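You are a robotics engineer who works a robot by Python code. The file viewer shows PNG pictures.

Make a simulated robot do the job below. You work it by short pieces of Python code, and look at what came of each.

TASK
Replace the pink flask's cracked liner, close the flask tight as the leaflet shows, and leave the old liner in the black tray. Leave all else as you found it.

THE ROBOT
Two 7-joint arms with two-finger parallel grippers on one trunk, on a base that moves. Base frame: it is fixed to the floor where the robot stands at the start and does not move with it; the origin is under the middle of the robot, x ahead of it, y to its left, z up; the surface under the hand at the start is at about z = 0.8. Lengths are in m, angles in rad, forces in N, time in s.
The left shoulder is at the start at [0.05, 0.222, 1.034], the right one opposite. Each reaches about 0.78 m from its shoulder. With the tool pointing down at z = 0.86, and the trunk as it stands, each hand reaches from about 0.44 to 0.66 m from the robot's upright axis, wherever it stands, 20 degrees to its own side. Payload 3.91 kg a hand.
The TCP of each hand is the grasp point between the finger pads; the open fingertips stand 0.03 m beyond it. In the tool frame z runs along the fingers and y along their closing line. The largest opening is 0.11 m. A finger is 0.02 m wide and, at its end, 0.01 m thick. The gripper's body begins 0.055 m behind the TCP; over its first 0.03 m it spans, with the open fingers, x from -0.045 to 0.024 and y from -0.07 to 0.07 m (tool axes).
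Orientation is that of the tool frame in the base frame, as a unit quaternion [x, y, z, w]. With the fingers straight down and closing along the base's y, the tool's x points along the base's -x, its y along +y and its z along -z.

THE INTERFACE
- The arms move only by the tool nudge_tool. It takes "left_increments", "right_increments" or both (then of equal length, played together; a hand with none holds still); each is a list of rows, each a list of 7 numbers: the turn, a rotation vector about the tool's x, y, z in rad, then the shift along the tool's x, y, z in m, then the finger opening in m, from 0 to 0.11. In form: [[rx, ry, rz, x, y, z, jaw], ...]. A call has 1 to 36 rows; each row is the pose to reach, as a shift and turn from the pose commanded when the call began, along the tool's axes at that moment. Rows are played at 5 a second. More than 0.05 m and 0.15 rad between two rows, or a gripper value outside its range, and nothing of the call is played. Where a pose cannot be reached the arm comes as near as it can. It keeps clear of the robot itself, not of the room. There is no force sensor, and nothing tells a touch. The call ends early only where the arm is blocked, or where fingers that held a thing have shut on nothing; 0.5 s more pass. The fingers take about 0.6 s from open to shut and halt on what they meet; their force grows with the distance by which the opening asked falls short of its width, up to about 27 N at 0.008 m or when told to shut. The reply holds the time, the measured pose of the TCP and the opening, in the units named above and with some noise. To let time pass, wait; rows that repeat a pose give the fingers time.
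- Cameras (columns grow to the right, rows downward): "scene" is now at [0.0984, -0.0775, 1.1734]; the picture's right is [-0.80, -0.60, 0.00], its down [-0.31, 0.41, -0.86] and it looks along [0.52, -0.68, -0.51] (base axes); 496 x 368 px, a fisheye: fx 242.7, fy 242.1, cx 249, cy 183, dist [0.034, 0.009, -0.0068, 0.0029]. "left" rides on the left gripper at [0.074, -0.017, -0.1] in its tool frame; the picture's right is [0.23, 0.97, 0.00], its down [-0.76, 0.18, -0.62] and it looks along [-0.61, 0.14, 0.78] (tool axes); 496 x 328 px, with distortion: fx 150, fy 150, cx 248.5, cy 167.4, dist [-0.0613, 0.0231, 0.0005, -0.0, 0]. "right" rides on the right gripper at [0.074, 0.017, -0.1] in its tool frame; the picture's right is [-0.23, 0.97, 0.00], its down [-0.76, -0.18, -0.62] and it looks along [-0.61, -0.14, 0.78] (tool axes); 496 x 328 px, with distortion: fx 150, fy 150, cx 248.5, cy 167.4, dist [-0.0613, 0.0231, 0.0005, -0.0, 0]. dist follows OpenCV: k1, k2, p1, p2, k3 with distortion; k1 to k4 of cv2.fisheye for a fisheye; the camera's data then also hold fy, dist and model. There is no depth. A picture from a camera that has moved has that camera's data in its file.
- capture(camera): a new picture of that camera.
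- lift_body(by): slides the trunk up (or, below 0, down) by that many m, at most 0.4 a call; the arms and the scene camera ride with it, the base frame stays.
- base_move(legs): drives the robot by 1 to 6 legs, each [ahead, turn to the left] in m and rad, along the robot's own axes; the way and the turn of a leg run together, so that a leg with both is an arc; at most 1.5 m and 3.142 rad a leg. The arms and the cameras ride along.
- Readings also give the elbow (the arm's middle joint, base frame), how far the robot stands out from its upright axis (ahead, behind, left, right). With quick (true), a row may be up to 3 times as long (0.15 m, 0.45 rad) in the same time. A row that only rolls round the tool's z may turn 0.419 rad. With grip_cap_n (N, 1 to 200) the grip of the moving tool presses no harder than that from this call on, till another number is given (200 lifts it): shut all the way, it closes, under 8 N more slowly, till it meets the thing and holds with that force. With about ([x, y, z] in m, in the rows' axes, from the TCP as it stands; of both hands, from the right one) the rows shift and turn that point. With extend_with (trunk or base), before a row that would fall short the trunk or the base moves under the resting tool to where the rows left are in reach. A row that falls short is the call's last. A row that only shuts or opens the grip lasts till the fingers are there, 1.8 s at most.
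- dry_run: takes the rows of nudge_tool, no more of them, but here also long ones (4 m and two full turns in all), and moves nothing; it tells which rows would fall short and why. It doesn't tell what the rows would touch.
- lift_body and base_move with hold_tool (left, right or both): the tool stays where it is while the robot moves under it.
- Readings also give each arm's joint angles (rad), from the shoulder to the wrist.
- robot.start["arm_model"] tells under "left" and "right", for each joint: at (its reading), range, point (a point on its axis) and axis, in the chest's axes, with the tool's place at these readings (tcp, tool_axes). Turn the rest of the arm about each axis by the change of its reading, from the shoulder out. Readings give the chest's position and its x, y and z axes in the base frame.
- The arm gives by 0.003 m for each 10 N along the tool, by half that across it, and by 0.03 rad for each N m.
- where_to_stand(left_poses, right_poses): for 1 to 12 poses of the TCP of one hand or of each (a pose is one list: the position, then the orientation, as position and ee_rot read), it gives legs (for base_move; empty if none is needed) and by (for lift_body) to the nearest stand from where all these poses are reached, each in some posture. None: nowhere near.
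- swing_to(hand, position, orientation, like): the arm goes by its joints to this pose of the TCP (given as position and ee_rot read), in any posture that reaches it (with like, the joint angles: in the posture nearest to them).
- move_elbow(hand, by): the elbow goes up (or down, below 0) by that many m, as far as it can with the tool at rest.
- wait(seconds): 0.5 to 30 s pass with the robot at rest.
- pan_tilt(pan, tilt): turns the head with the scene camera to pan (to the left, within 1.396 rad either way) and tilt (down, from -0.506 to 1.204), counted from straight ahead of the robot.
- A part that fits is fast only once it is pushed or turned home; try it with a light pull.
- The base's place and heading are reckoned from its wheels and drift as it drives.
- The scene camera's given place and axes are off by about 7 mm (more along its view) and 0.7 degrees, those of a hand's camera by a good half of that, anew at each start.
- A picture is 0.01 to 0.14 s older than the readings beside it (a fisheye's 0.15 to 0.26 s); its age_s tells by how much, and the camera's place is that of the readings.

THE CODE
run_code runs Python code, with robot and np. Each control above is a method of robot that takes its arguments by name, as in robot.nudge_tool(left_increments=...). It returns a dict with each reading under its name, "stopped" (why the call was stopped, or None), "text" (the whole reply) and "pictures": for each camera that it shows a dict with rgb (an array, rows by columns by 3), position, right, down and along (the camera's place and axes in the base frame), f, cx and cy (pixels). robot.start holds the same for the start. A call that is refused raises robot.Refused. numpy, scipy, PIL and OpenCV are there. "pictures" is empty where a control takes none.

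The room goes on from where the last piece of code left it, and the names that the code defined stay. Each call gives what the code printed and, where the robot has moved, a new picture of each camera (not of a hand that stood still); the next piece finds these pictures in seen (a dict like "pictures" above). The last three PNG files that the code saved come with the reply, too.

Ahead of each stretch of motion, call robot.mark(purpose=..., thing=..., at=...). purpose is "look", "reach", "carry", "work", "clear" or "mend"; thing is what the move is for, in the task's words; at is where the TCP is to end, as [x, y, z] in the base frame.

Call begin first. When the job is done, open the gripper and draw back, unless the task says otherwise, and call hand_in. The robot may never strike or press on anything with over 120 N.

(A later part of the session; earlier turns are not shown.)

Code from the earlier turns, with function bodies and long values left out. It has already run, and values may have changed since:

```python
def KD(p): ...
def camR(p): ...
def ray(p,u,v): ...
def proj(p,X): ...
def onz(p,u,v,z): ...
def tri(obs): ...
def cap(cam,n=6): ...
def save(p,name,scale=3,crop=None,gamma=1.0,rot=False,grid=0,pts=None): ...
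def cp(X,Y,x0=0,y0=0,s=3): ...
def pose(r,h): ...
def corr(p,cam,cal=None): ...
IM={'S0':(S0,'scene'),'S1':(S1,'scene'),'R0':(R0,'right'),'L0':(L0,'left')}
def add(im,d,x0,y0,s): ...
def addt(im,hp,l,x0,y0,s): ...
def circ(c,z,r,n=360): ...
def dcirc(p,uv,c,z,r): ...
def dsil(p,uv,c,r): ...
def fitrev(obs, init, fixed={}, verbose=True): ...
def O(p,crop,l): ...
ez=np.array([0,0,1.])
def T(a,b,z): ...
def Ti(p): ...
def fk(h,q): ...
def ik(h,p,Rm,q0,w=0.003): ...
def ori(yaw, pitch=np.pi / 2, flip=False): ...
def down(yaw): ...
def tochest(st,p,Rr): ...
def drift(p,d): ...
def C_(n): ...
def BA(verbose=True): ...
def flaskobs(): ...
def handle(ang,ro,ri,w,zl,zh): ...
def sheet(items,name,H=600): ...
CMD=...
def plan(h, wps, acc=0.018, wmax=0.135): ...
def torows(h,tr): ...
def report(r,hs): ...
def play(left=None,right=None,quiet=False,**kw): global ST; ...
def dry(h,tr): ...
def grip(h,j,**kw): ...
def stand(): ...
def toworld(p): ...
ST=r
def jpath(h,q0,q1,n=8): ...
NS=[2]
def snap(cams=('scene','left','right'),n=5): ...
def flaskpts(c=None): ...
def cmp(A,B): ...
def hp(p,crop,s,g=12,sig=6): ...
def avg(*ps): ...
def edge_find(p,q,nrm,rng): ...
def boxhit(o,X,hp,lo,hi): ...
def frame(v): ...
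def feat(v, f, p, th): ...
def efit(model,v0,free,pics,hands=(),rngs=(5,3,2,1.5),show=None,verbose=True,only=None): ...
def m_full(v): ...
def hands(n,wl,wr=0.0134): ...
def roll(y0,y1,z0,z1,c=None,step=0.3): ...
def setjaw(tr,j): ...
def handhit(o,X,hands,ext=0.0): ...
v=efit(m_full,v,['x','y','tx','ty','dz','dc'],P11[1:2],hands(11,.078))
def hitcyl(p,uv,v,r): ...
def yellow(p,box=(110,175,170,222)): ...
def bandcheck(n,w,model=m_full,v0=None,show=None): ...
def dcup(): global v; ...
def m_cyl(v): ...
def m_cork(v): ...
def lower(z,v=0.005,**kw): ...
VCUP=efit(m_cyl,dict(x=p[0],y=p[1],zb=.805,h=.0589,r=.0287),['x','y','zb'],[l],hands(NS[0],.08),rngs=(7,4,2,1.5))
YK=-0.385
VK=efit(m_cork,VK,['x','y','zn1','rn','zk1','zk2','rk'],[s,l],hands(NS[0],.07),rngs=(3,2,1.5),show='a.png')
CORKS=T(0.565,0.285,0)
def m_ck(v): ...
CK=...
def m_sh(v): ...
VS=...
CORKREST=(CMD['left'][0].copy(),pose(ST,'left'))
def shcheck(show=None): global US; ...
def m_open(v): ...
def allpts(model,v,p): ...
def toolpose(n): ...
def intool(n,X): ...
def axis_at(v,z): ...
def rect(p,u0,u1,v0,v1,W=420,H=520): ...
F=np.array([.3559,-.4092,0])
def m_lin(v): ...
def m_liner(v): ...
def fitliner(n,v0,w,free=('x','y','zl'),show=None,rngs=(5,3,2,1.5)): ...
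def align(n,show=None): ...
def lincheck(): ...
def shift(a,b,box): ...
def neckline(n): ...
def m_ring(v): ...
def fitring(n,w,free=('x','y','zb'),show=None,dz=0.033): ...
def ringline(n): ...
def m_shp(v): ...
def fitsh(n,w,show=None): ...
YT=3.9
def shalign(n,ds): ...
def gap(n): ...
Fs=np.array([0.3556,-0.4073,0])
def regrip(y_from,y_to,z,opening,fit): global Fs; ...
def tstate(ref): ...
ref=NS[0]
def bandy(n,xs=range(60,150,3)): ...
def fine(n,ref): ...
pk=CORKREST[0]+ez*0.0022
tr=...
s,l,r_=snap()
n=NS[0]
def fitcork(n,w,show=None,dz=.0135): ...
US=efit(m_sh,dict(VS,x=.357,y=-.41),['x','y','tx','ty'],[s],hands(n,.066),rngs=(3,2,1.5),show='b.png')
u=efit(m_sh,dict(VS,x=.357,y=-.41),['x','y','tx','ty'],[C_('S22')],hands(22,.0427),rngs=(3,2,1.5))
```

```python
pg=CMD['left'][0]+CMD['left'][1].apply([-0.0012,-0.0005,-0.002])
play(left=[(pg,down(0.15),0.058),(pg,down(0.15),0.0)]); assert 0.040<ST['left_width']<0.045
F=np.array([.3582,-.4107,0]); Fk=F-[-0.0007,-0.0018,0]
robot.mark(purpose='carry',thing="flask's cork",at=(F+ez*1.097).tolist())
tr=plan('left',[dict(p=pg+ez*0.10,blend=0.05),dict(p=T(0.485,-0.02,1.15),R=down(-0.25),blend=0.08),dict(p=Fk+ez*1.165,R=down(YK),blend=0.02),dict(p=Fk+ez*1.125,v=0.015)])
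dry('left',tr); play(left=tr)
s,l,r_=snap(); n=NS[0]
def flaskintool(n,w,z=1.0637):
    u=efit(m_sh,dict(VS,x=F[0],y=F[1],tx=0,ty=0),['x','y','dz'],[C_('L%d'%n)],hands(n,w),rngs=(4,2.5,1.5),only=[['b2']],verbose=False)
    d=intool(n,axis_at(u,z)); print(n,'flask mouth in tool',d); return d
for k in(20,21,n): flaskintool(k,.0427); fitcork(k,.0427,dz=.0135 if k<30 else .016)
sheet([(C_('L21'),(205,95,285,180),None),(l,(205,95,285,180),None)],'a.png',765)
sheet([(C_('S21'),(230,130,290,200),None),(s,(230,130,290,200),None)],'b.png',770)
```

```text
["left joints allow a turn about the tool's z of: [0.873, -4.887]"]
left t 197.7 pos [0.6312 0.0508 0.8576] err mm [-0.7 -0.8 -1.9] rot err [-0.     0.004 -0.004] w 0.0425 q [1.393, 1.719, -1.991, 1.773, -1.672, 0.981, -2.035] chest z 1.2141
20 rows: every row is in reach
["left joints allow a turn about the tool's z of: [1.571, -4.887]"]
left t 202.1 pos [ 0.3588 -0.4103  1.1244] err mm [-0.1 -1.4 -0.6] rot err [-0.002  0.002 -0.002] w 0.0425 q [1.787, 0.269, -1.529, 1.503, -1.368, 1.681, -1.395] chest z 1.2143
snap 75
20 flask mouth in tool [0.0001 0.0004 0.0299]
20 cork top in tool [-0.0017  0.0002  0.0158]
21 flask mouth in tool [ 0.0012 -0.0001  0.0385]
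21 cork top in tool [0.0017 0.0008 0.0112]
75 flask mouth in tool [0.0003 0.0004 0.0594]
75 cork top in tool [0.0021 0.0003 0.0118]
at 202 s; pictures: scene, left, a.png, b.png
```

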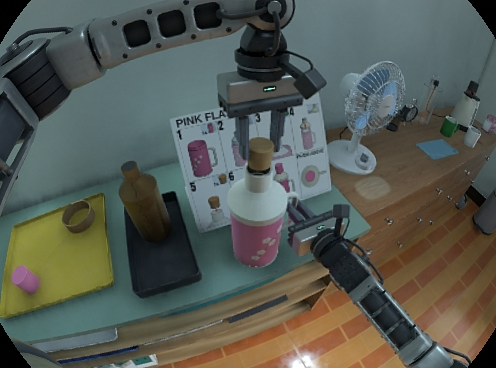

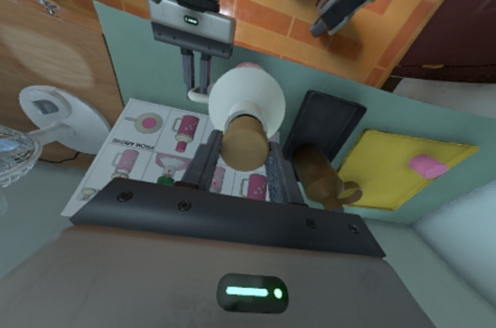

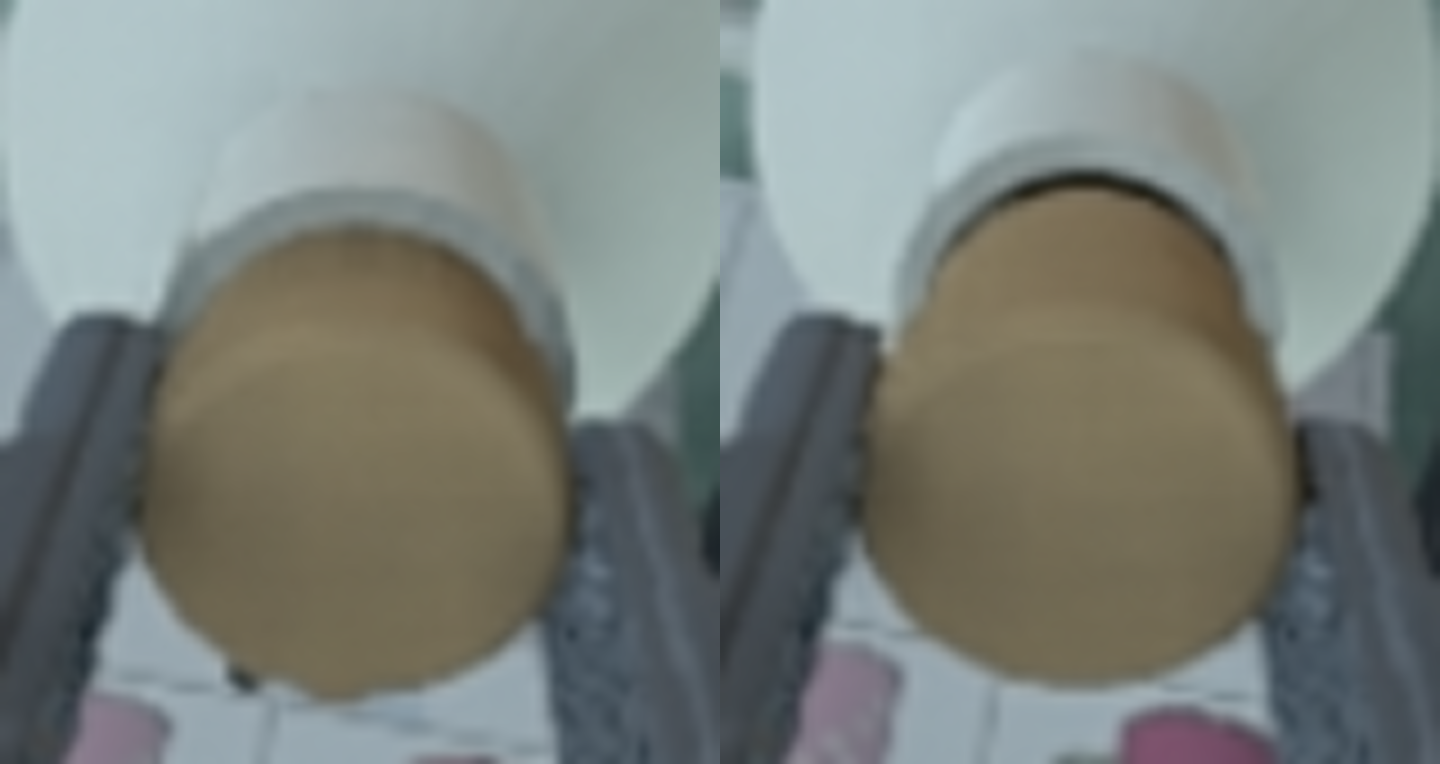

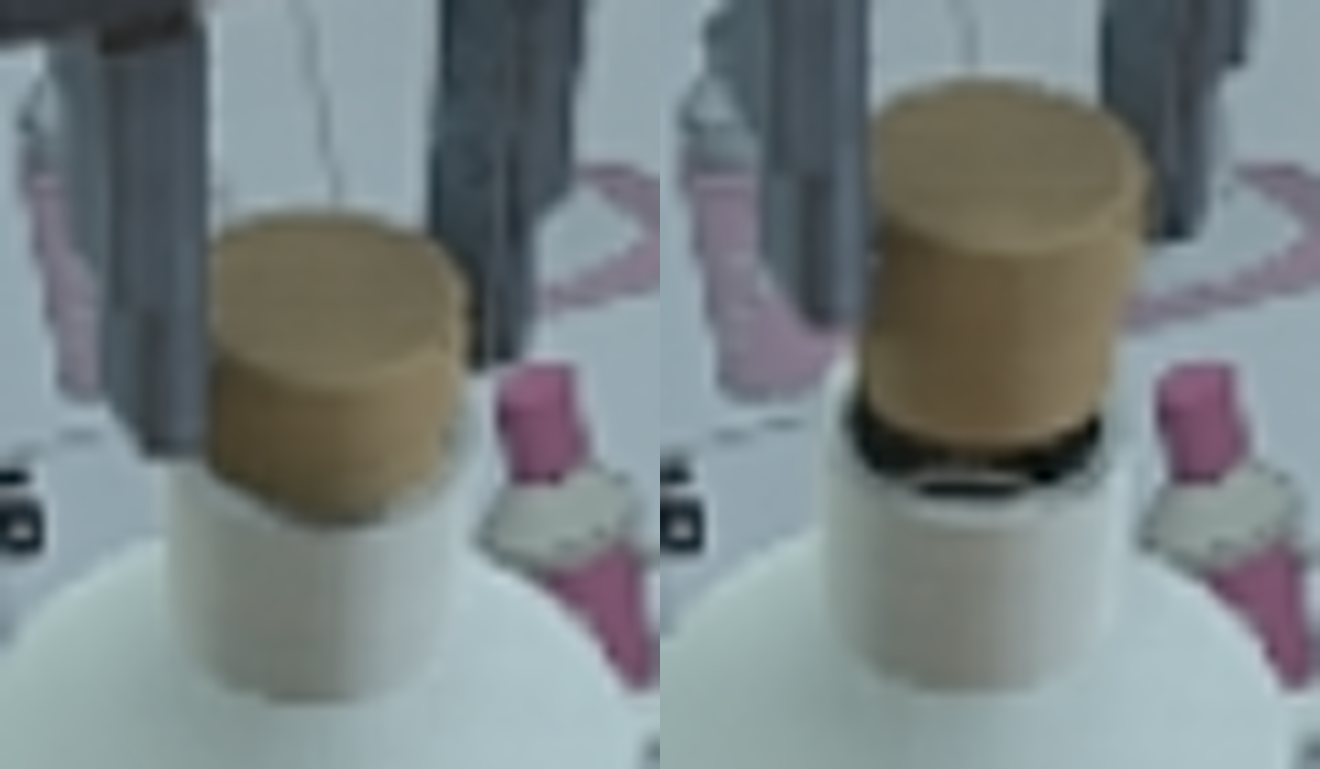

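```python
robot.mark(purpose='work',thing="flask's cork",at=(F+ez*1.096).tolist())
play(left=plan('left',[dict(p=Fk+ez*1.112,v=0.005)]))
assert ST['left_position'][2]-1.112<0.0025
play(left=plan('left',[dict(p=Fk+ez*1.0925,v=0.005)])); report(ST,['right'])
s,l,r_=snap(); n=NS[0]; flaskintool(n,.0427); print(toolpose(n)[0]-CMD['left'][0])
sheet([(C_('L20'),(205,95,285,180),None),(l,(205,95,285,180),None)],'a.png',765)
sheet([(C_('S20'),(230,130,290,200),None),(s,(230,130,290,200),None)],'b.png',770)
```

```text
["left joints allow a turn about the tool's z of: [1.571, -4.887]"]
left t 203.1 pos [ 0.3581 -0.4098  1.1102] err mm [-0.8 -0.9 -1.8] rot err [-0.004  0.003  0.001] w 0.0425 q [1.766, 0.274, -1.541, 1.52, -1.386, 1.658, -1.386] chest z 1.2143
["left joints allow a turn about the tool's z of: [1.571, -4.887]"]
left t 204.6 pos [ 0.3595 -0.4105  1.095 ] err mm [ 0.6 -1.6  2.5] rot err [-0.006 -0.001  0.001] w 0.0425 q [1.738, 0.278, -1.559, 1.536, -1.415, 1.632, -1.379] chest z 1.2144
right t 204.6 pos [ 0.3159 -0.4993  0.9107] err mm [-4.1  0.7 -0.8] rot err [ 0.002 -0.003  0.001] w 0.0134 q [0.07, 0.41, -0.606, 1.829, -0.251, -0.271, -2.505] chest z 1.2144
snap 76
76 flask mouth in tool [0.0011 0.0002 0.0298]
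[ 0.0001 -0.0011  0.0008]
at 205 s; pictures: scene, left, a.png, b.png
```

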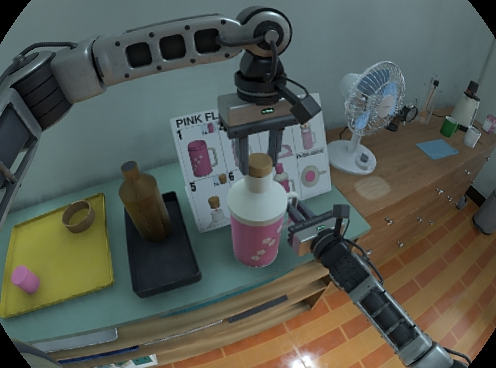

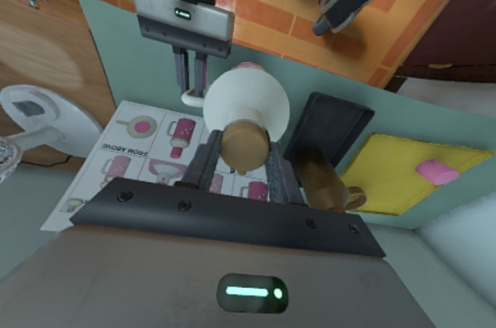

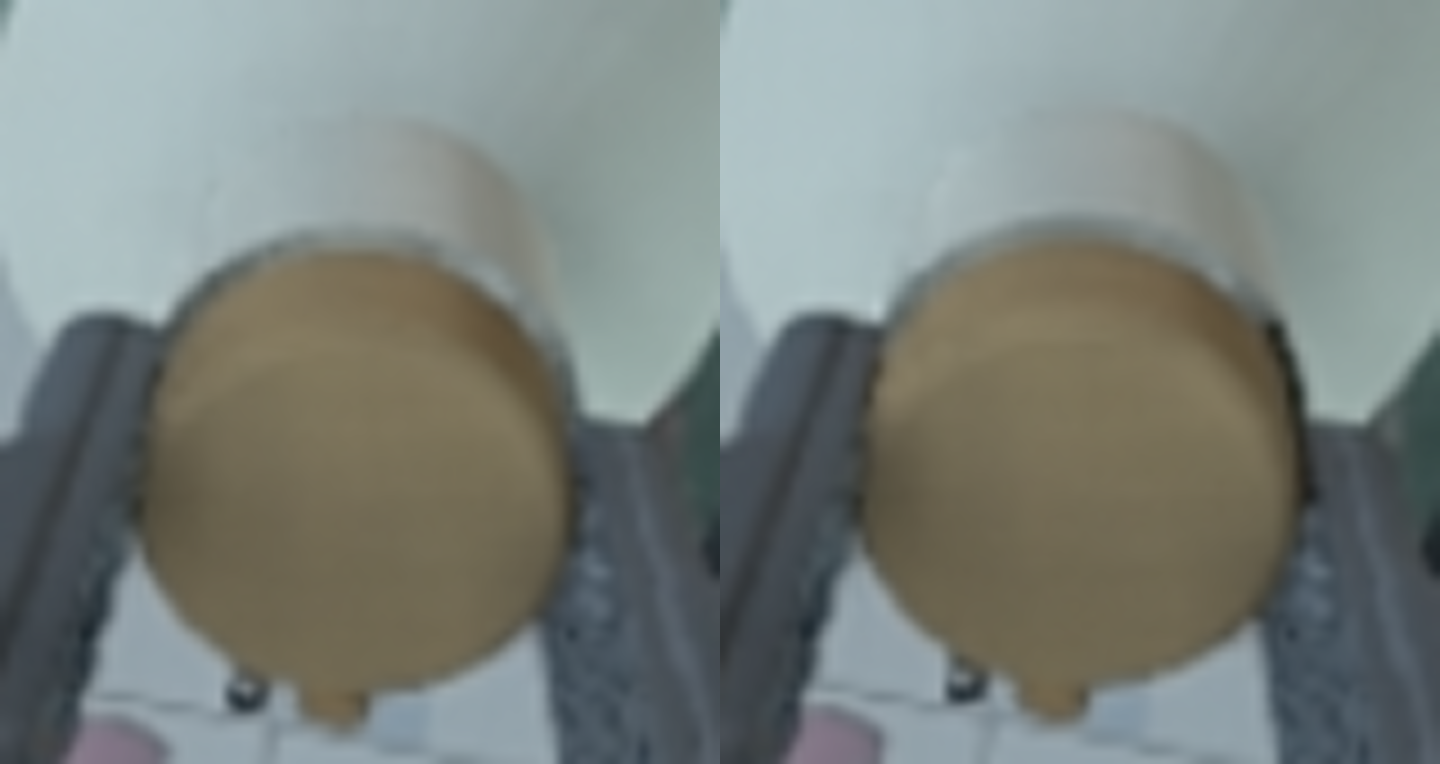

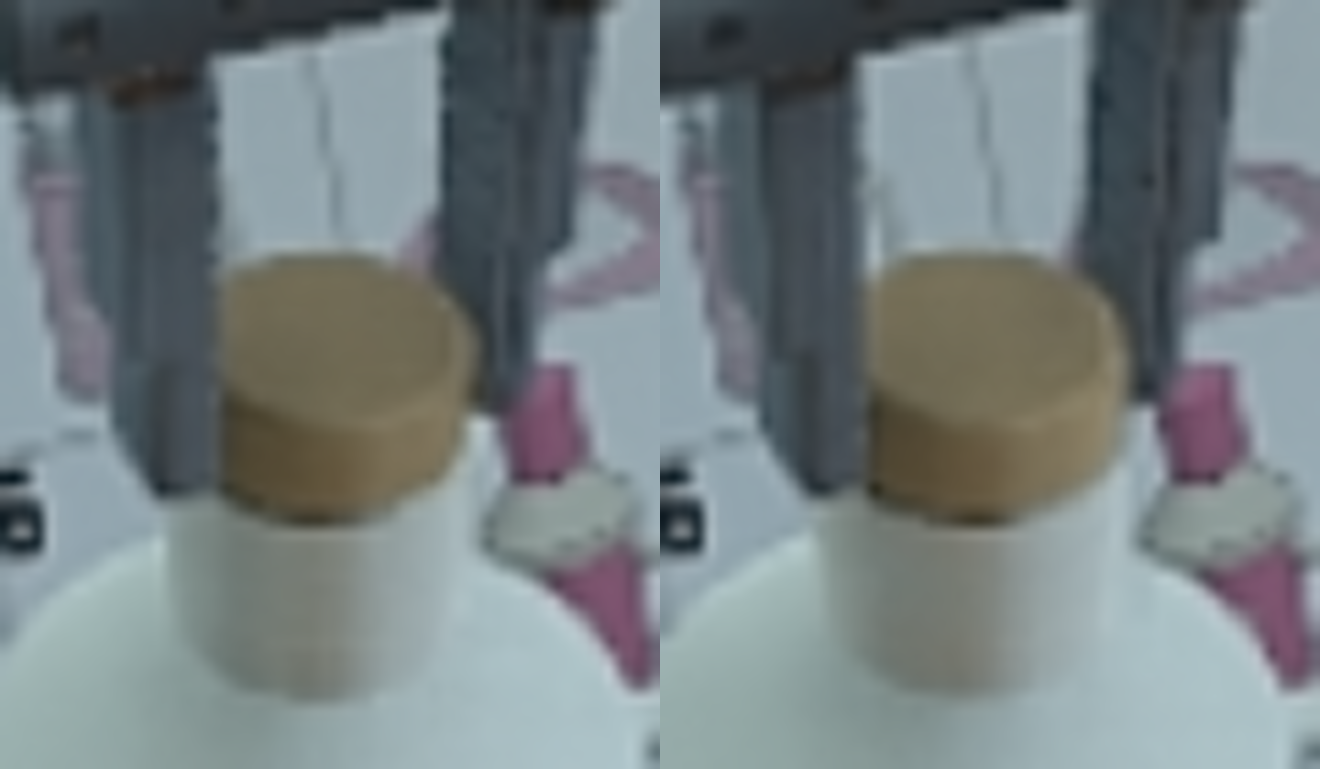

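```python
play(left=plan('left',[dict(p=Fk+ez*1.090,v=0.003)]),quiet=True)
snap(); n=NS[0]; n0=n; flaskintool(n,.0427); print(toolpose(n)[0]-CMD['left'][0],ST['left_position'])
play(left=plan('left',[dict(p=Fk+ez*1.097,v=0.003)]),quiet=True)
s,l,r_=snap(); n=NS[0]; flaskintool(n,.0427); print(toolpose(n)[0]-CMD['left'][0],ST['left_position'])
def lshift(a,b): 
    A,B=IM['L%d'%a][0],IM['L%d'%b][0]; print(a,b,'cork',np.round(shift(A,B,(226,160,264,178)),2),'neck rim',np.round(shift(A,B,(232,114,260,122)),2),'right cam leaflet',np.round(shift(IM['R%d'%a][0],IM['R%d'%b][0],(255,5,385,150)),2))
lshift(76,n0);lshift(n0,n)
sheet([(C_('L%d'%n0),(205,95,285,180),None),(l,(205,95,285,180),None)],'a.png',765)
```

```text
["left joints allow a turn about the tool's z of: [1.571, -4.887]"]
snap 77
77 flask mouth in tool [0.0011 0.0002 0.0298]
[ 0.0002 -0.0013  0.0033] [0.3596, -0.4107, 1.0949]
["left joints allow a turn about the tool's z of: [1.571, -4.887]"]
snap 78
78 flask mouth in tool [0.0012 0.0006 0.0297]
[-0.0007 -0.0013 -0.0036] [0.358, -0.4109, 1.0945]
76 77 cork [ 0.06 -0.  ] neck rim [-0.15  0.2 ] right cam leaflet [-0.12 -0.13]
77 78 cork [0.09 0.04] neck rim [-0.51  0.69] right cam leaflet [-0.09 -0.28]
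at 206 s; pictures: scene, a.png
```

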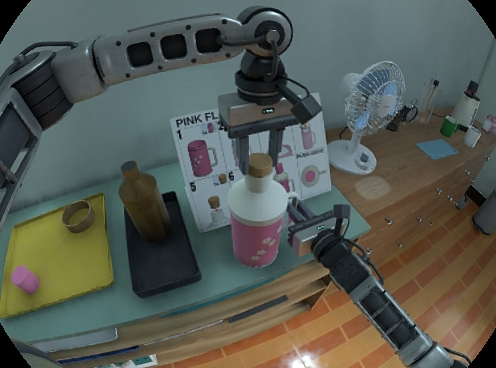

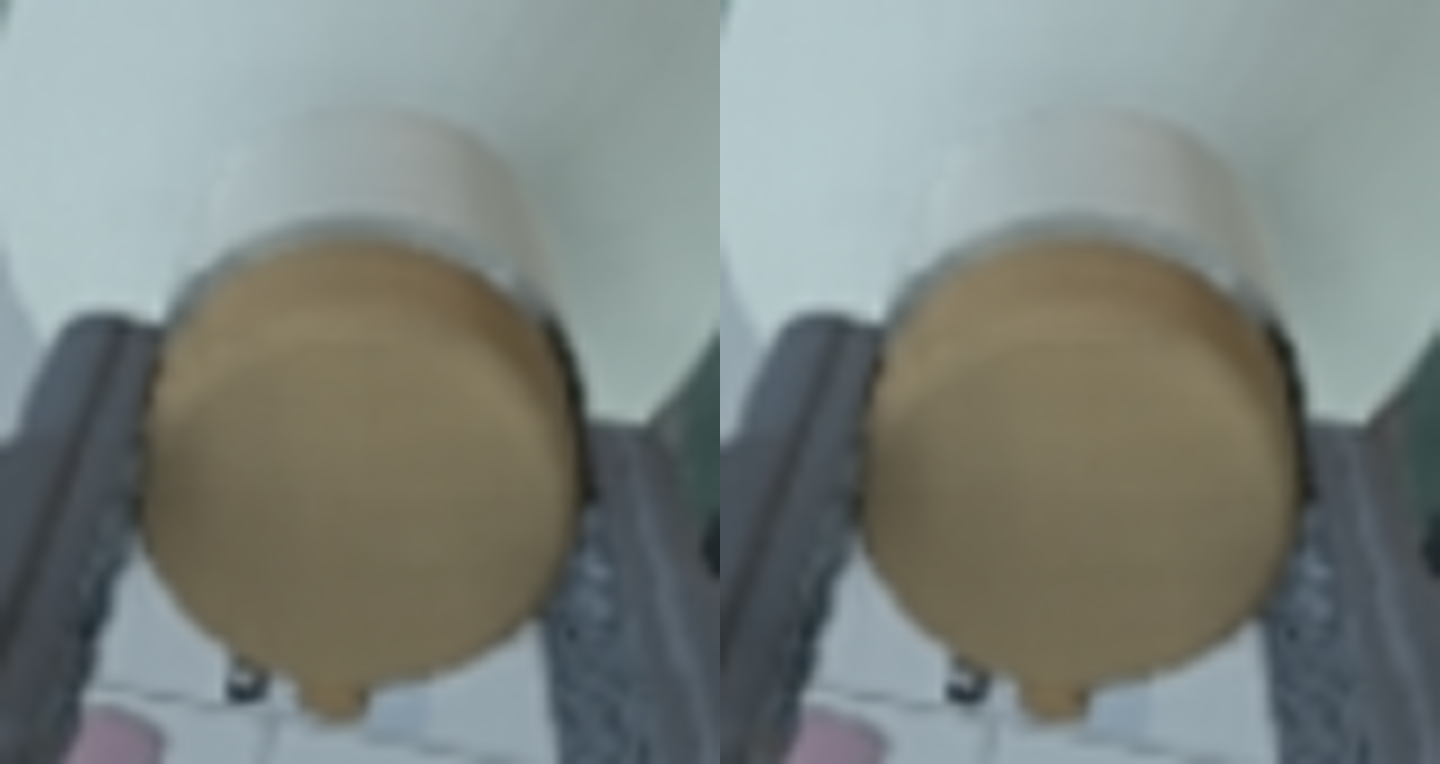

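```python
robot.mark(purpose='clear',thing="flask's cork",at=(F+ez*1.16).tolist())
play(left=[(Fk+ez*1.0955,down(YK),0.0),(Fk+ez*1.0955,down(YK),0.07)],quiet=True)
pc=np.array([VCUP['x']+0.0005,VCUP['y']+0.0018,0.8545]); YP=1.87
robot.mark(purpose='reach',thing="flask's cup",at=pc.tolist())
tr=plan('left',[dict(p=Fk+ez*1.165,v=0.03,blend=0.03),dict(p=T(0.49,-0.03,1.14),R=down(0.3),blend=0.08),dict(p=pc+ez*0.12,R=down(YP-0.1),jaw=0.084,blend=0.05),dict(p=pc,R=down(YP),v=0.022)])
dry('left',tr); play(left=tr); report(ST,['right'])
s,l,r_=snap(); n=NS[0]; fine(n,70); NCORKED=n
def fitcup(n,w,show=None,dz=.048):
    tp=toolpose(n)[0]; u=efit(m_cyl,dict(x=tp[0],y=tp[1],zb=tp[2]-dz,h=.0589,r=.0287),['x','y','zb'],[C_('L%d'%n)],hands(n,w),rngs=(5,3,2,1.5),show=show,verbose=False)
    d=intool(n,axis_at(u,u['zb'])); print(n,'cup rim in tool',d); return d
d=fitcup(n,.084,'a.png')
for k in(16,n):
    u=efit(m_cork,dict(VK,x=.357,y=-.4105),['x','y','tx','ty'],[C_('S%d'%k)],hands(k,.08),rngs=(3,2,1.5),only=[['bot','body','b1','b2']]); u=efit(m_cork,u,['dk'],[C_('S%d'%k)],hands(k,.08),rngs=(2,1.5),only=[['k2']])
F=axis_at(u,1.06)*[1,1,0]
sheet([(C_('S16'),(220,140,300,240),None),(s,(220,140,300,240),None)],'b.png',800)
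```

```text
["left joints allow a turn about the tool's z of: [1.571, -4.887]"]
26 rows: every row is in reach
["left joints allow a turn about the tool's z of: [2.269, -3.665]"]
left t 212.3 pos [0.6704 0.1438 0.8539] err mm [-0.7  0.  -0.6] rot err [ 0.005  0.004 -0.003] w 0.0828 q [1.723, 1.848, -2.25, 1.511, -1.587, 1.042, -0.71] chest z 1.214
right t 212.3 pos [ 0.3159 -0.4995  0.9106] err mm [-4.1  0.5 -0.9] rot err [0.004 0.001 0.002] w 0.0134 q [0.075, 0.415, -0.609, 1.831, -0.246, -0.278, -2.503] chest z 1.214
snap 79
79 band -0.55 handle [ 0.44 -0.9 ] flower [-1.12 -2.15]
79 cup rim in tool [ 0.0007 -0.0009  0.0472]
{'x': 0.3568, 'y': -0.4102, 'tx': -0.0034, 'ty': -0.0021} n 312 med 0.11
{'dk': -0.0009} n 110 med 0.28
{'x': 0.3582, 'y': -0.4106, 'tx': -0.0052, 'ty': -0.0024} n 318 med 0.15
{'dk': -0.0009} n 102 med 0.17
at 212 s; pictures: scene, left, a.png, b.png
```

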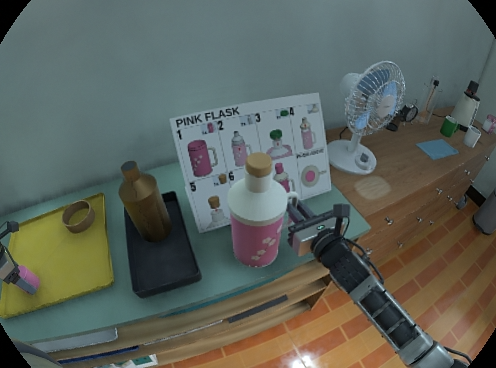

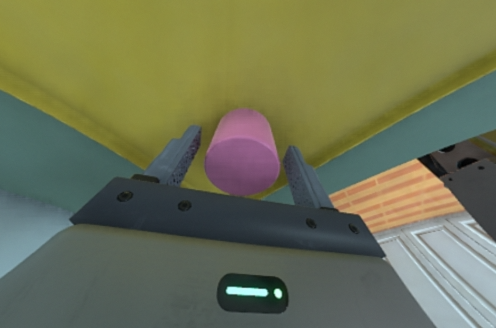

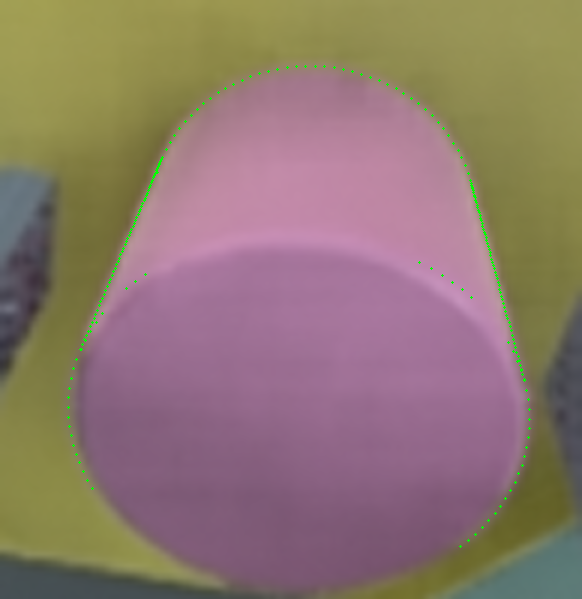

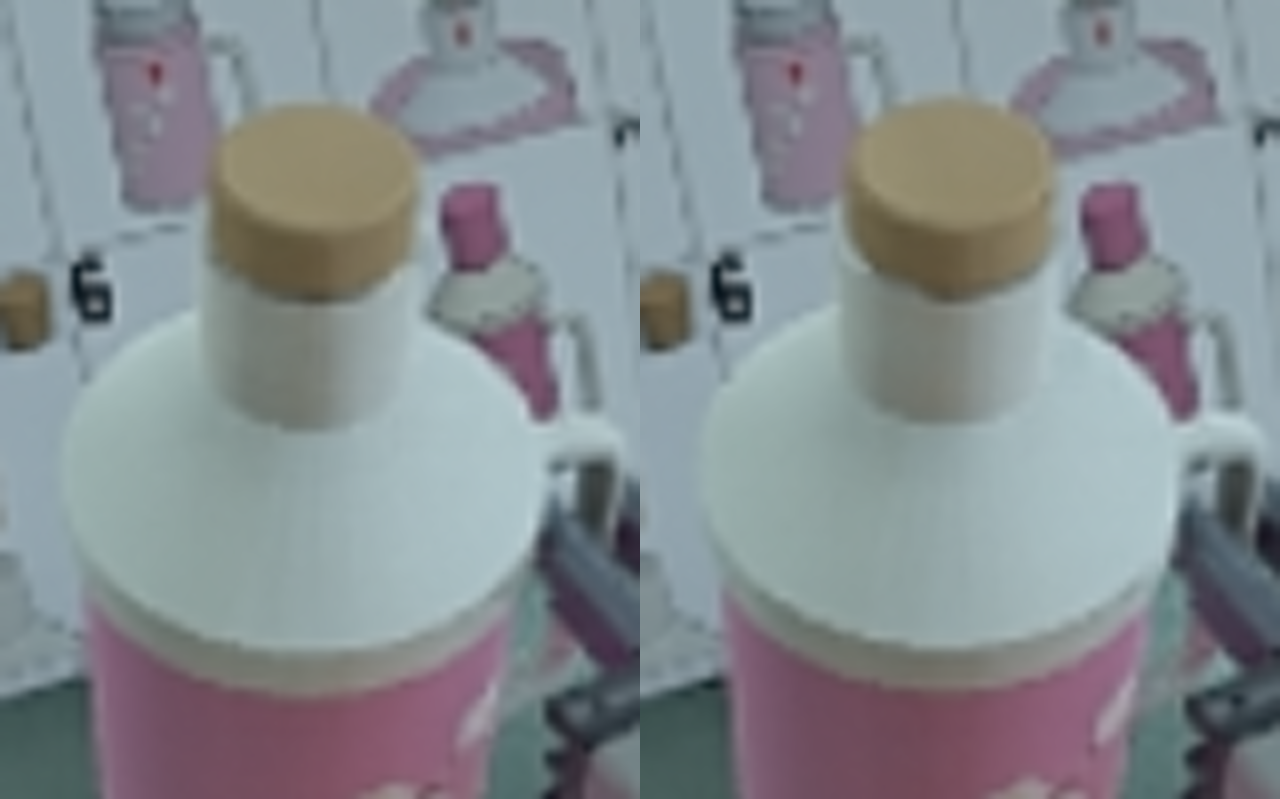

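```python
pg=CMD['left'][0]+CMD['left'][1].apply([0,-0.001,0])
play(left=[(pg,down(YP),0.075),(pg,down(YP),0.0)]); assert 0.055<ST['left_width']<0.06
Fs=F-[-0.0003,-0.0016,0]
robot.mark(purpose='carry',thing="flask's cup",at=(F+ez*1.085).tolist())
tr=plan('left',[dict(p=pg+ez*0.11,R=down(YP+0.1),blend=0.05),dict(p=T(0.485,-0.02,1.165),R=down(3.25),blend=0.08),dict(p=Fs+ez*1.18,R=down(YT-0.03),blend=0.02),dict(p=Fs+ez*1.143,R=down(YT),v=0.015)])
dry('left',tr); play(left=tr)
s,l,r_=snap(); n=NS[0]; d=fitcup(n,.0575); e=flaskintool(n,.0575,1.0816); print(toolpose(n)[0]-CMD['left'][0])
for k in(9,15): fitcup(k,.0575); flaskintool(k,.0575,1.0301)
sheet([(C_('L15'),(190,55,300,200),None),(l,(190,55,300,200),None)],'a.png',765)
save(s,'b.png',9,(220,100,300,210),0.8)
```

```text
["left joints allow a turn about the tool's z of: [2.269, -3.665]"]
left t 213.2 pos [0.6706 0.1433 0.854 ] err mm [-1.5 -0.8 -0.5] rot err [-0.    -0.    -0.003] w 0.0574 q [1.721, 1.852, -2.246, 1.515, -1.587, 1.035, -0.709] chest z 1.214
23 rows: every row is in reach
["left joints allow a turn about the tool's z of: [5.76, -0.175]"]
left t 218.2 pos [ 0.3581 -0.4103  1.1411] err mm [-0.3 -1.6 -1.9] rot err [-0.001  0.002  0.001] w 0.0574 q [1.906, 0.258, -1.628, 1.48, -1.248, 1.628, 2.862] chest z 1.2138
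snap 80
80 cup rim in tool [0.0006 0.0006 0.0478]
80 flask mouth in tool [0.0012 0.0007 0.0596]
[-0.0005 -0.0019 -0.0024]
9 cup rim in tool [0.0018 0.0006 0.0478]
9 flask mouth in tool [0.0013 0.0002 0.0521]
15 cup rim in tool [0.0022 0.0005 0.0452]
15 flask mouth in tool [ 0.0012 -0.0009  0.0579]
at 218 s; pictures: scene, left, a.png, b.png
```

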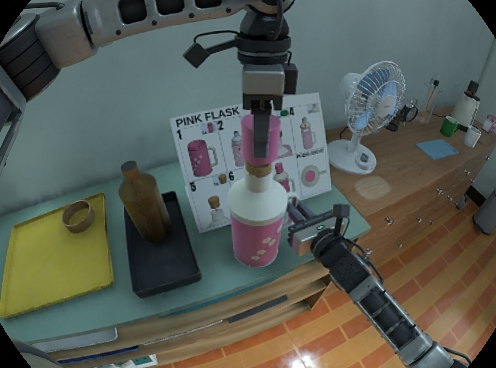

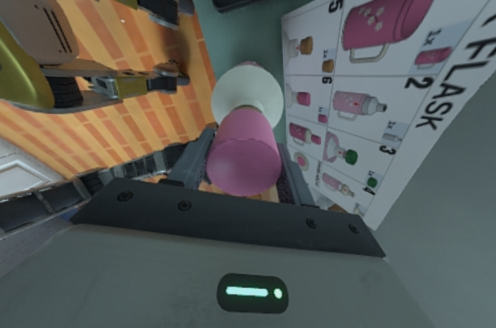

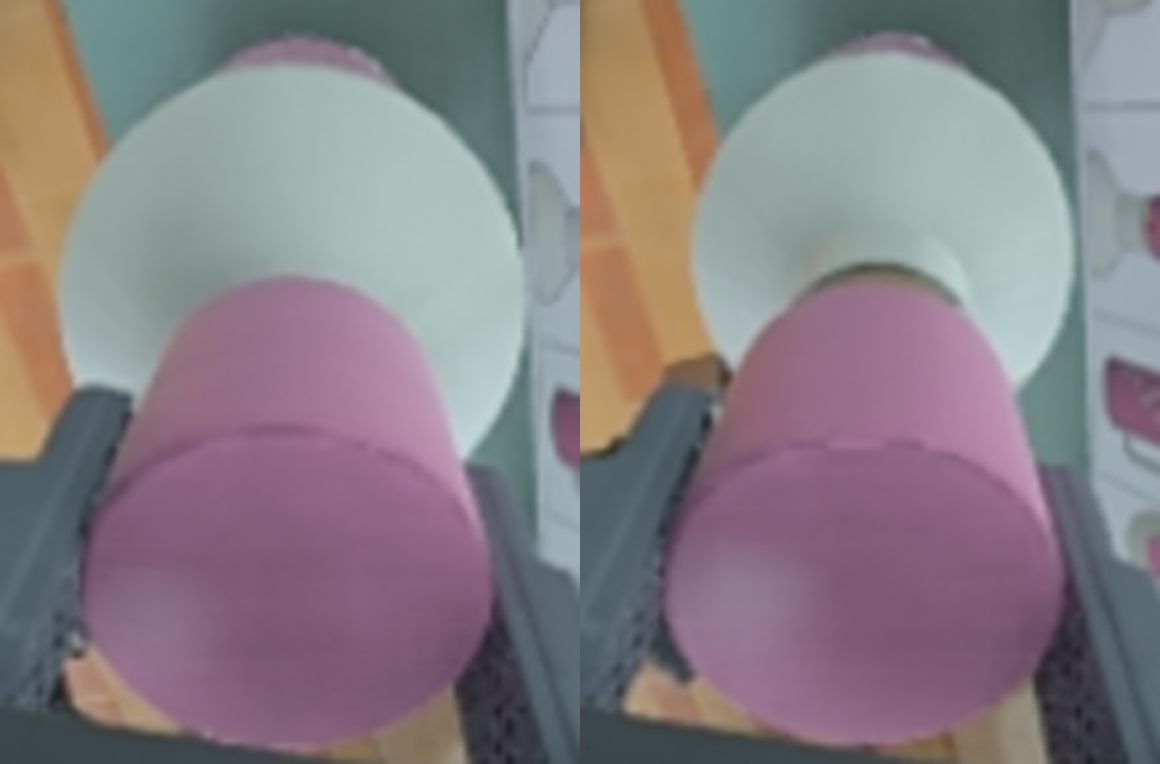

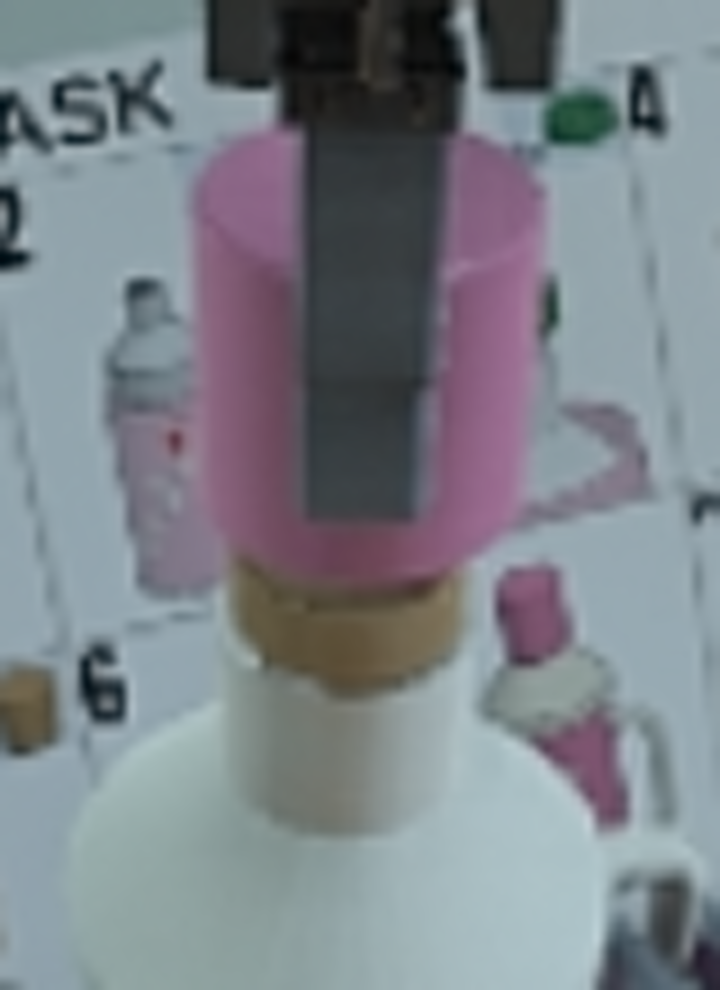

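```python
Fs=Fs+CMD['left'][1].apply([0.0006,0.0001,0])
play(left=plan('left',[dict(p=Fs+ez*1.119,v=0.01),dict(p=Fs+ez*1.107,v=0.004)]))
assert ST['left_position'][2]-1.107<0.001
play(left=plan('left',[dict(p=Fs+ez*1.0845,v=0.005)])); report(ST,['right'])
def cupstate():
    global v
    PB=snap(); n=NS[0]; tp,Q=toolpose(n)
    u=efit(m_sh,dict(VS,x=tp[0],y=tp[1],tx=0,ty=0),['x','y','dz'],[PB[1]],hands(n,.0575),rngs=(4,2.5,1.5),only=[['b2']],verbose=False)
    e=intool(n,axis_at(u,1.0301)); d=fitcup(n,ST['left_width'])
    print('cup above its seat mm',round((e[2]-d[2])*1e3,1),'seat in tool',e,'lag mm',np.round((tp-CMD['left'][0])*1e3,1),'rot',np.round((Q*CMD['left'][1].inv()).as_rotvec(),4)); return PB
PB=cupstate(); cmp([C_(c+'9') for c in 'SLR'],PB)
```

```text
["left joints allow a turn about the tool's z of: [5.76, -0.175]"]
left t 219.6 pos [ 0.3592 -0.4103  1.1066] err mm [ 0.3 -2.  -0.4] rot err [-0.001  0.002 -0.   ] w 0.0574 q [1.85, 0.269, -1.667, 1.52, -1.299, 1.566, 2.876] chest z 1.2128
["left joints allow a turn about the tool's z of: [5.76, -0.175]"]
left t 220.8 pos [ 0.3596 -0.4094  1.0857] err mm [ 0.7 -1.1  1.2] rot err [ 0.002  0.001 -0.   ] w 0.0574 q [1.819, 0.274, -1.689, 1.539, -1.328, 1.531, 2.887] chest z 1.213
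right t 220.8 pos [ 0.3161 -0.4994  0.9106] err mm [-3.9  0.6 -0.9] rot err [ 0.002  0.001 -0.002] w 0.0134 q [0.073, 0.412, -0.607, 1.831, -0.25, -0.281, -2.503] chest z 1.213
snap 81
81 cup rim in tool [0.0001 0.0005 0.0476]
cup above its seat mm 8.7 seat in tool [-0.0004  0.0004  0.0563] lag mm [ 0.  -2.2  1.6] rot [ 0.0013 -0.0005 -0.0006]
at 221 s; pictures: scene, left, a.png, b.png, c.png
```

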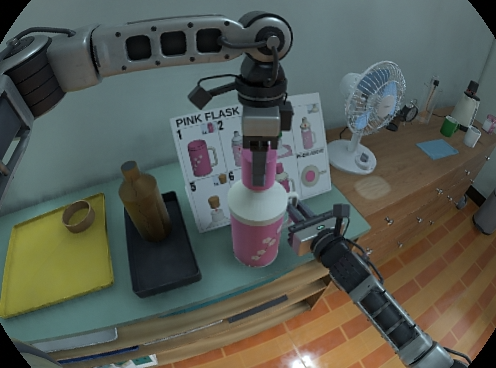

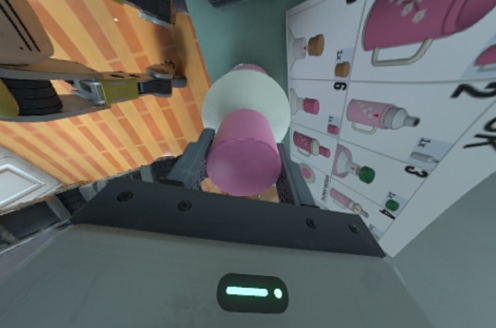

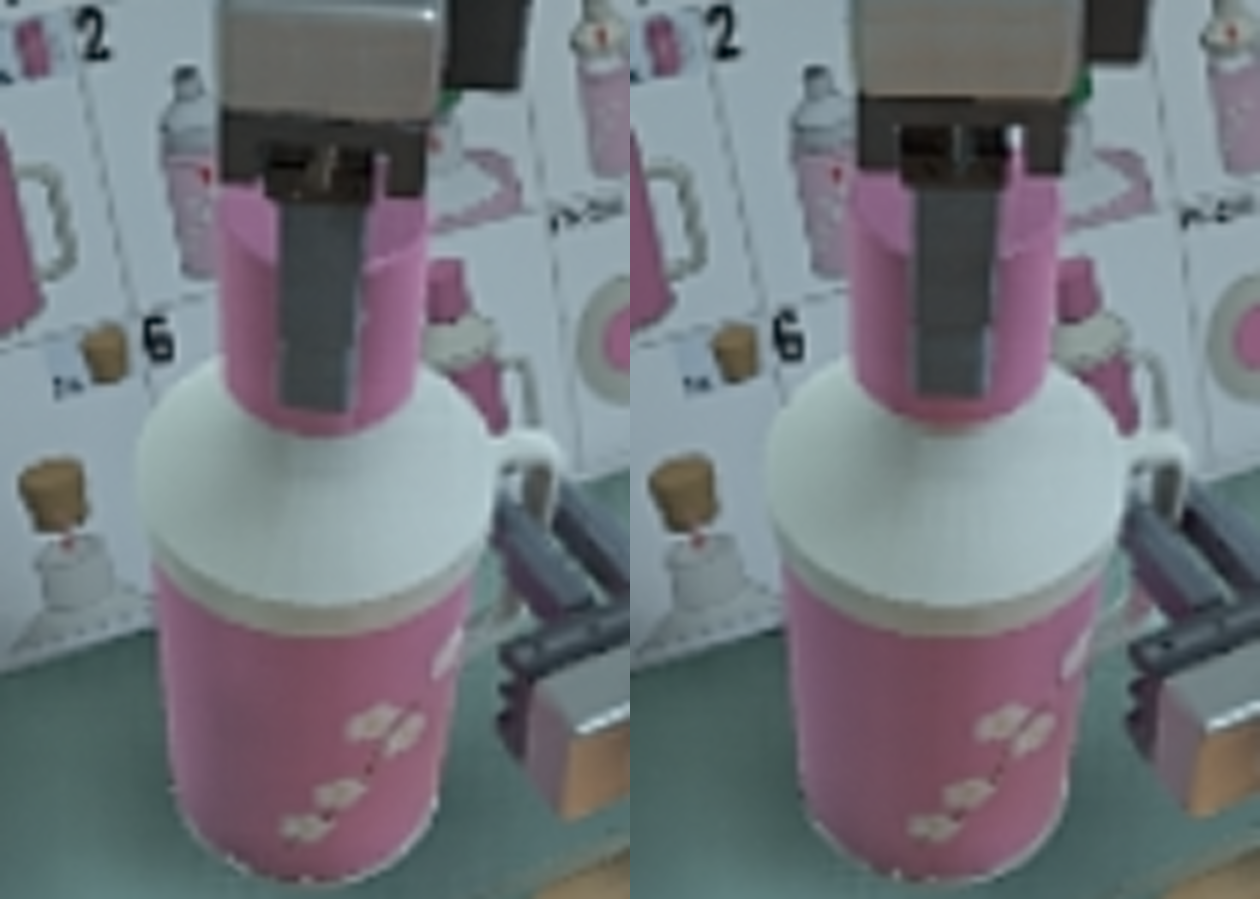

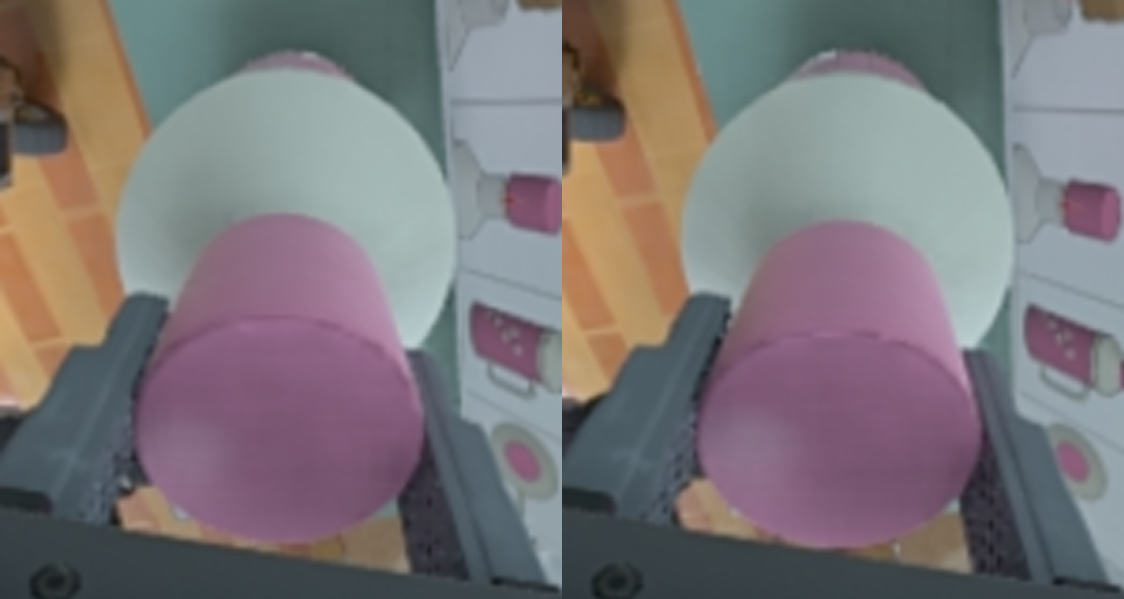

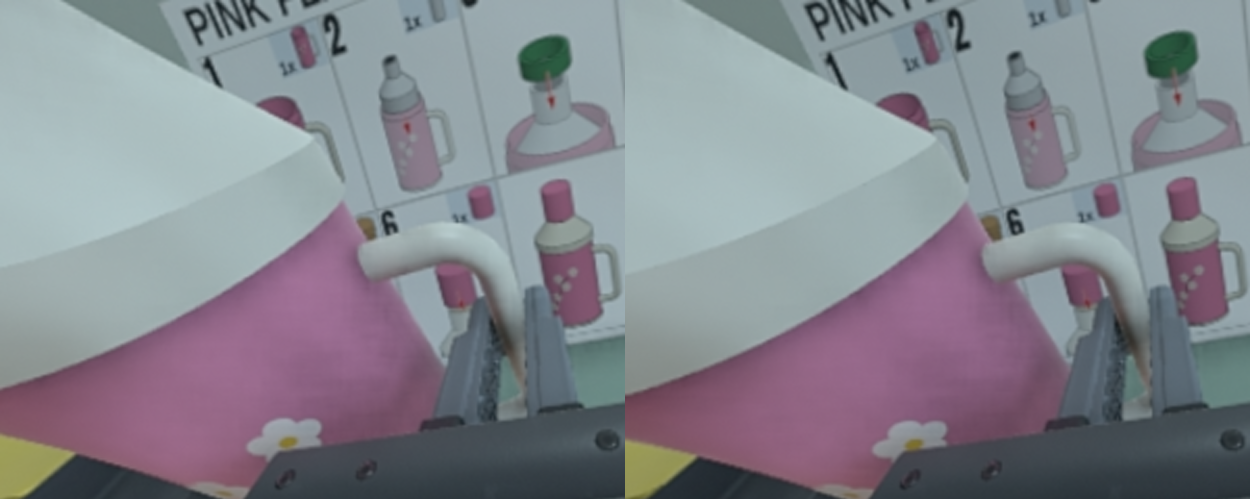

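```python
robot.mark(purpose='work',thing="flask's cup",at=(F+ez*1.078).tolist())
za=toolpose(NS[0])[0][2]
play(left=roll(YT,YT-2.4,1.0845,1.0832,step=0.33),quiet=True); PB=cupstate()
assert toolpose(NS[0])[0][2]<za-0.0005
play(left=roll(YT-2.4,-1.78,1.0832,1.0806,step=0.38),quiet=True); report(ST,['right']); PB=cupstate()
```

```text
["left joints allow a turn about the tool's z of: [3.491, -2.443]"]
snap 82
82 cup rim in tool [0.0002 0.0004 0.0474]
cup above its seat mm 6.4 seat in tool [-0.0004  0.0004  0.0538] lag mm [-1.5 -3.4  0.6] rot [-0.0023 -0.      0.0062]
["left joints allow a turn about the tool's z of: [0.175, -5.76]"]
right t 225.5 pos [ 0.3158 -0.4993  0.9105] err mm [-4.2  0.7 -1. ] rot err [ 0.004  0.001 -0.001] w 0.0134 q [0.073, 0.412, -0.607, 1.831, -0.25, -0.278, -2.503] chest z 1.213
snap 83
83 cup rim in tool [0.0004 0.0006 0.0466]
cup above its seat mm 5.1 seat in tool [-0.0005  0.0002  0.0517] lag mm [-1.4 -2.2  2. ] rot [-0.0001  0.0027  0.004 ]
at 226 s; pictures: scene, left
```

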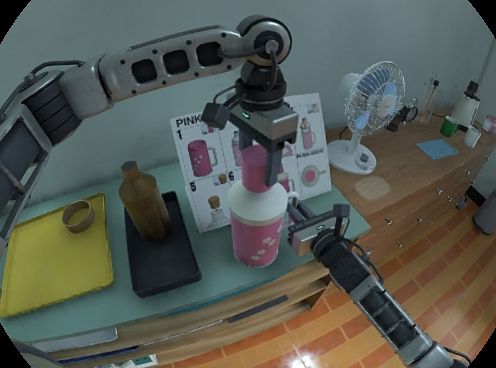

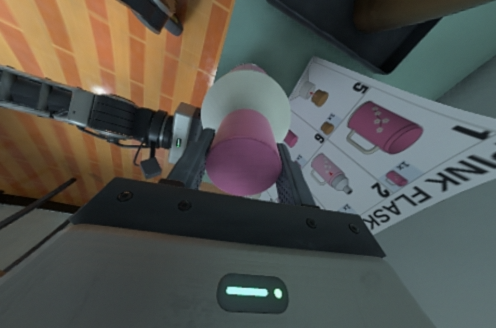

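```python
regrip(-1.78,3.4,1.0835,0.078,lambda n:fitcup(n,.078))
PB=cupstate(); ref=NS[0]
yy=3.4-2.8; zz=1.0835-0.004
play(left=roll(3.4,yy,1.0825,zz,step=0.36),quiet=True); PB=cupstate()
def zrot(): return (toolpose(NS[0])[1]*CMD['left'][1].inv()).as_rotvec()[2]
while zrot()<0.0095 and yy>-1.3:
    play(left=roll(yy,yy-0.4,zz,zz-0.0005,step=0.2),quiet=True); yy-=0.4; zz-=0.0005; print('turned',round(3.4-yy+5.68,2)); PB=cupstate()
PB=tstate(ref)
```

```text
["left joints allow a turn about the tool's z of: [0.175, -5.76]"]
["left joints allow a turn about the tool's z of: [5.411, -1.047]"]
snap 84
84 cup rim in tool [ 0.0001 -0.0007  0.0493]
["left joints allow a turn about the tool's z of: [5.411, -1.047]"]
left t 230.7 pos [ 0.357  -0.4089  1.0812] err mm [-1.4 -1.3 -2.3] rot err [-0.006 -0.001  0.   ] w 0.0575 q [1.791, 0.281, -1.66, 1.553, -1.365, 1.543, 2.4] chest z 1.2133
snap 85
85 cup rim in tool [0.0008 0.0001 0.0481]
cup above its seat mm 4.7 seat in tool [0.0002 0.0002 0.0527] lag mm [-1.  -3.2 -0.8] rot [-0.007   0.0013 -0.0013]
["left joints allow a turn about the tool's z of: [2.618, -3.84]"]
snap 86
86 cup rim in tool [0.0008 0.0004 0.0487]
cup above its seat mm 2.4 seat in tool [0.0001 0.0001 0.0512] lag mm [-2.4 -1.3  0.9] rot [ 0.0004 -0.0022 -0.0024]
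["left joints allow a turn about the tool's z of: [2.094, -3.84]"]
turned 8.88
snap 87
87 cup rim in tool [0.0007 0.0004 0.0489]
cup above its seat mm 1.5 seat in tool [-0.0001  0.      0.0504] lag mm [-2.3  0.2  1.2] rot [-0.001  -0.0031  0.0013]
["left joints allow a turn about the tool's z of: [1.745, -4.189]"]
turned 9.28
snap 88
88 cup rim in tool [0.0005 0.0003 0.0495]
cup above its seat mm 0.6 seat in tool [-0.0001  0.0001  0.0501] lag mm [-1.6 -1.6  1.4] rot [ 0.     -0.0036  0.0123]
snap 89
gap [186.0, 170.7, 150.8] lag mm [-1.6 -1.6  1.4] rot [ 0.     -0.0036  0.0123] 
  flowers in scene [0.1  0.06] handle [-0.09 -0.07] right hand [-1.2 -0.5  0. ]
at 235 s; pictures: scene, left
```

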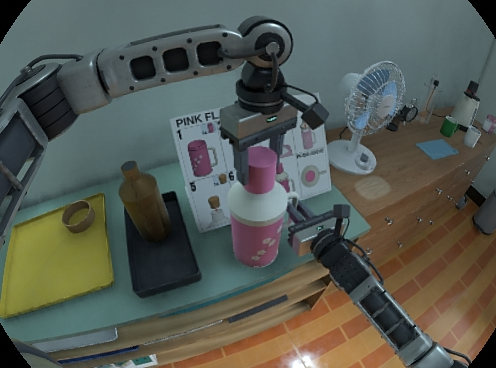

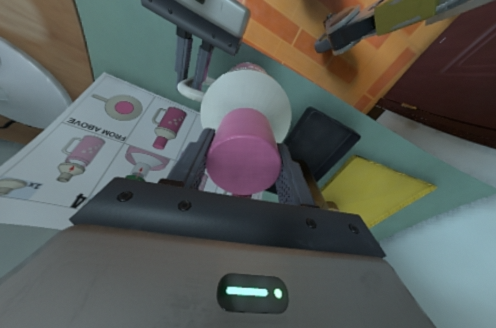

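```python
import inspect
print(yy,zz,Fs,CMD['left'],CMD['right'])
cupstate(); tstate(ref)
```

```text
-0.19999999999999996 1.0785 [ 0.3584 -0.4076 -0.    ] [array([ 0.3584, -0.4076,  1.0785]), Rotation.from_matrix(array([[-0.9801,  0.1987,  0.    ],
                            [ 0.1987,  0.9801, -0.    ],
                            [-0.    , -0.    , -1.    ]])), 0.0] [array([ 0.32  , -0.5   ,  0.9115]), Rotation.from_matrix(array([[ 0.1383, -0.3795,  0.9148],
                            [-0.0567, -0.9252, -0.3752],
                            [ 0.9888, -0.    , -0.1494]])), 0.0]
snap 90
90 cup rim in tool [0.0005 0.0003 0.0495]
cup above its seat mm 0.6 seat in tool [-0.0001  0.0001  0.0501] lag mm [-1.6 -1.6  1.4] rot [ 0.     -0.0036  0.0123]
snap 91
gap [186.0, 170.7, 150.8] lag mm [-1.6 -1.6  1.4] rot [ 0.     -0.0036  0.0123] 
  flowers in scene [0.09 0.06] handle [-0.08 -0.06] right hand [-1.2 -0.5  0. ]
at 235 s; pictures: none, as the robot has not moved
```

```python
robot.mark(purpose='work',thing="pink flask's cup",at=(Fs+ez*(zz-0.0005)).tolist())
play(left=roll(yy,yy-0.35,zz,zz-0.0005,step=0.1),quiet=True); yy-=0.35; zz-=0.0005
cupstate(); tstate(ref); print(ST['left_width'],ST['right_width'])
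```

```text
["left joints allow a turn about the tool's z of: [1.396, -4.538]"]
snap 92
92 cup rim in tool [-0.002   0.0005  0.0486]
cup above its seat mm 1.4 seat in tool [-0.0027  0.0003  0.0499] lag mm [ 1.1 -1.8  2.8] rot [-0.003  -0.0053  0.0264]
snap 93
gap [180.7, 166.7, 147.7] lag mm [ 1.1 -1.8  2.8] rot [-0.003  -0.0053  0.0264] 
  flowers in scene [-1.28 -0.72] handle [ 0.59 -1.31] right hand [-0.7  1.3  0. ]
0.0577 0.0134
at 236 s; pictures: scene, left
```

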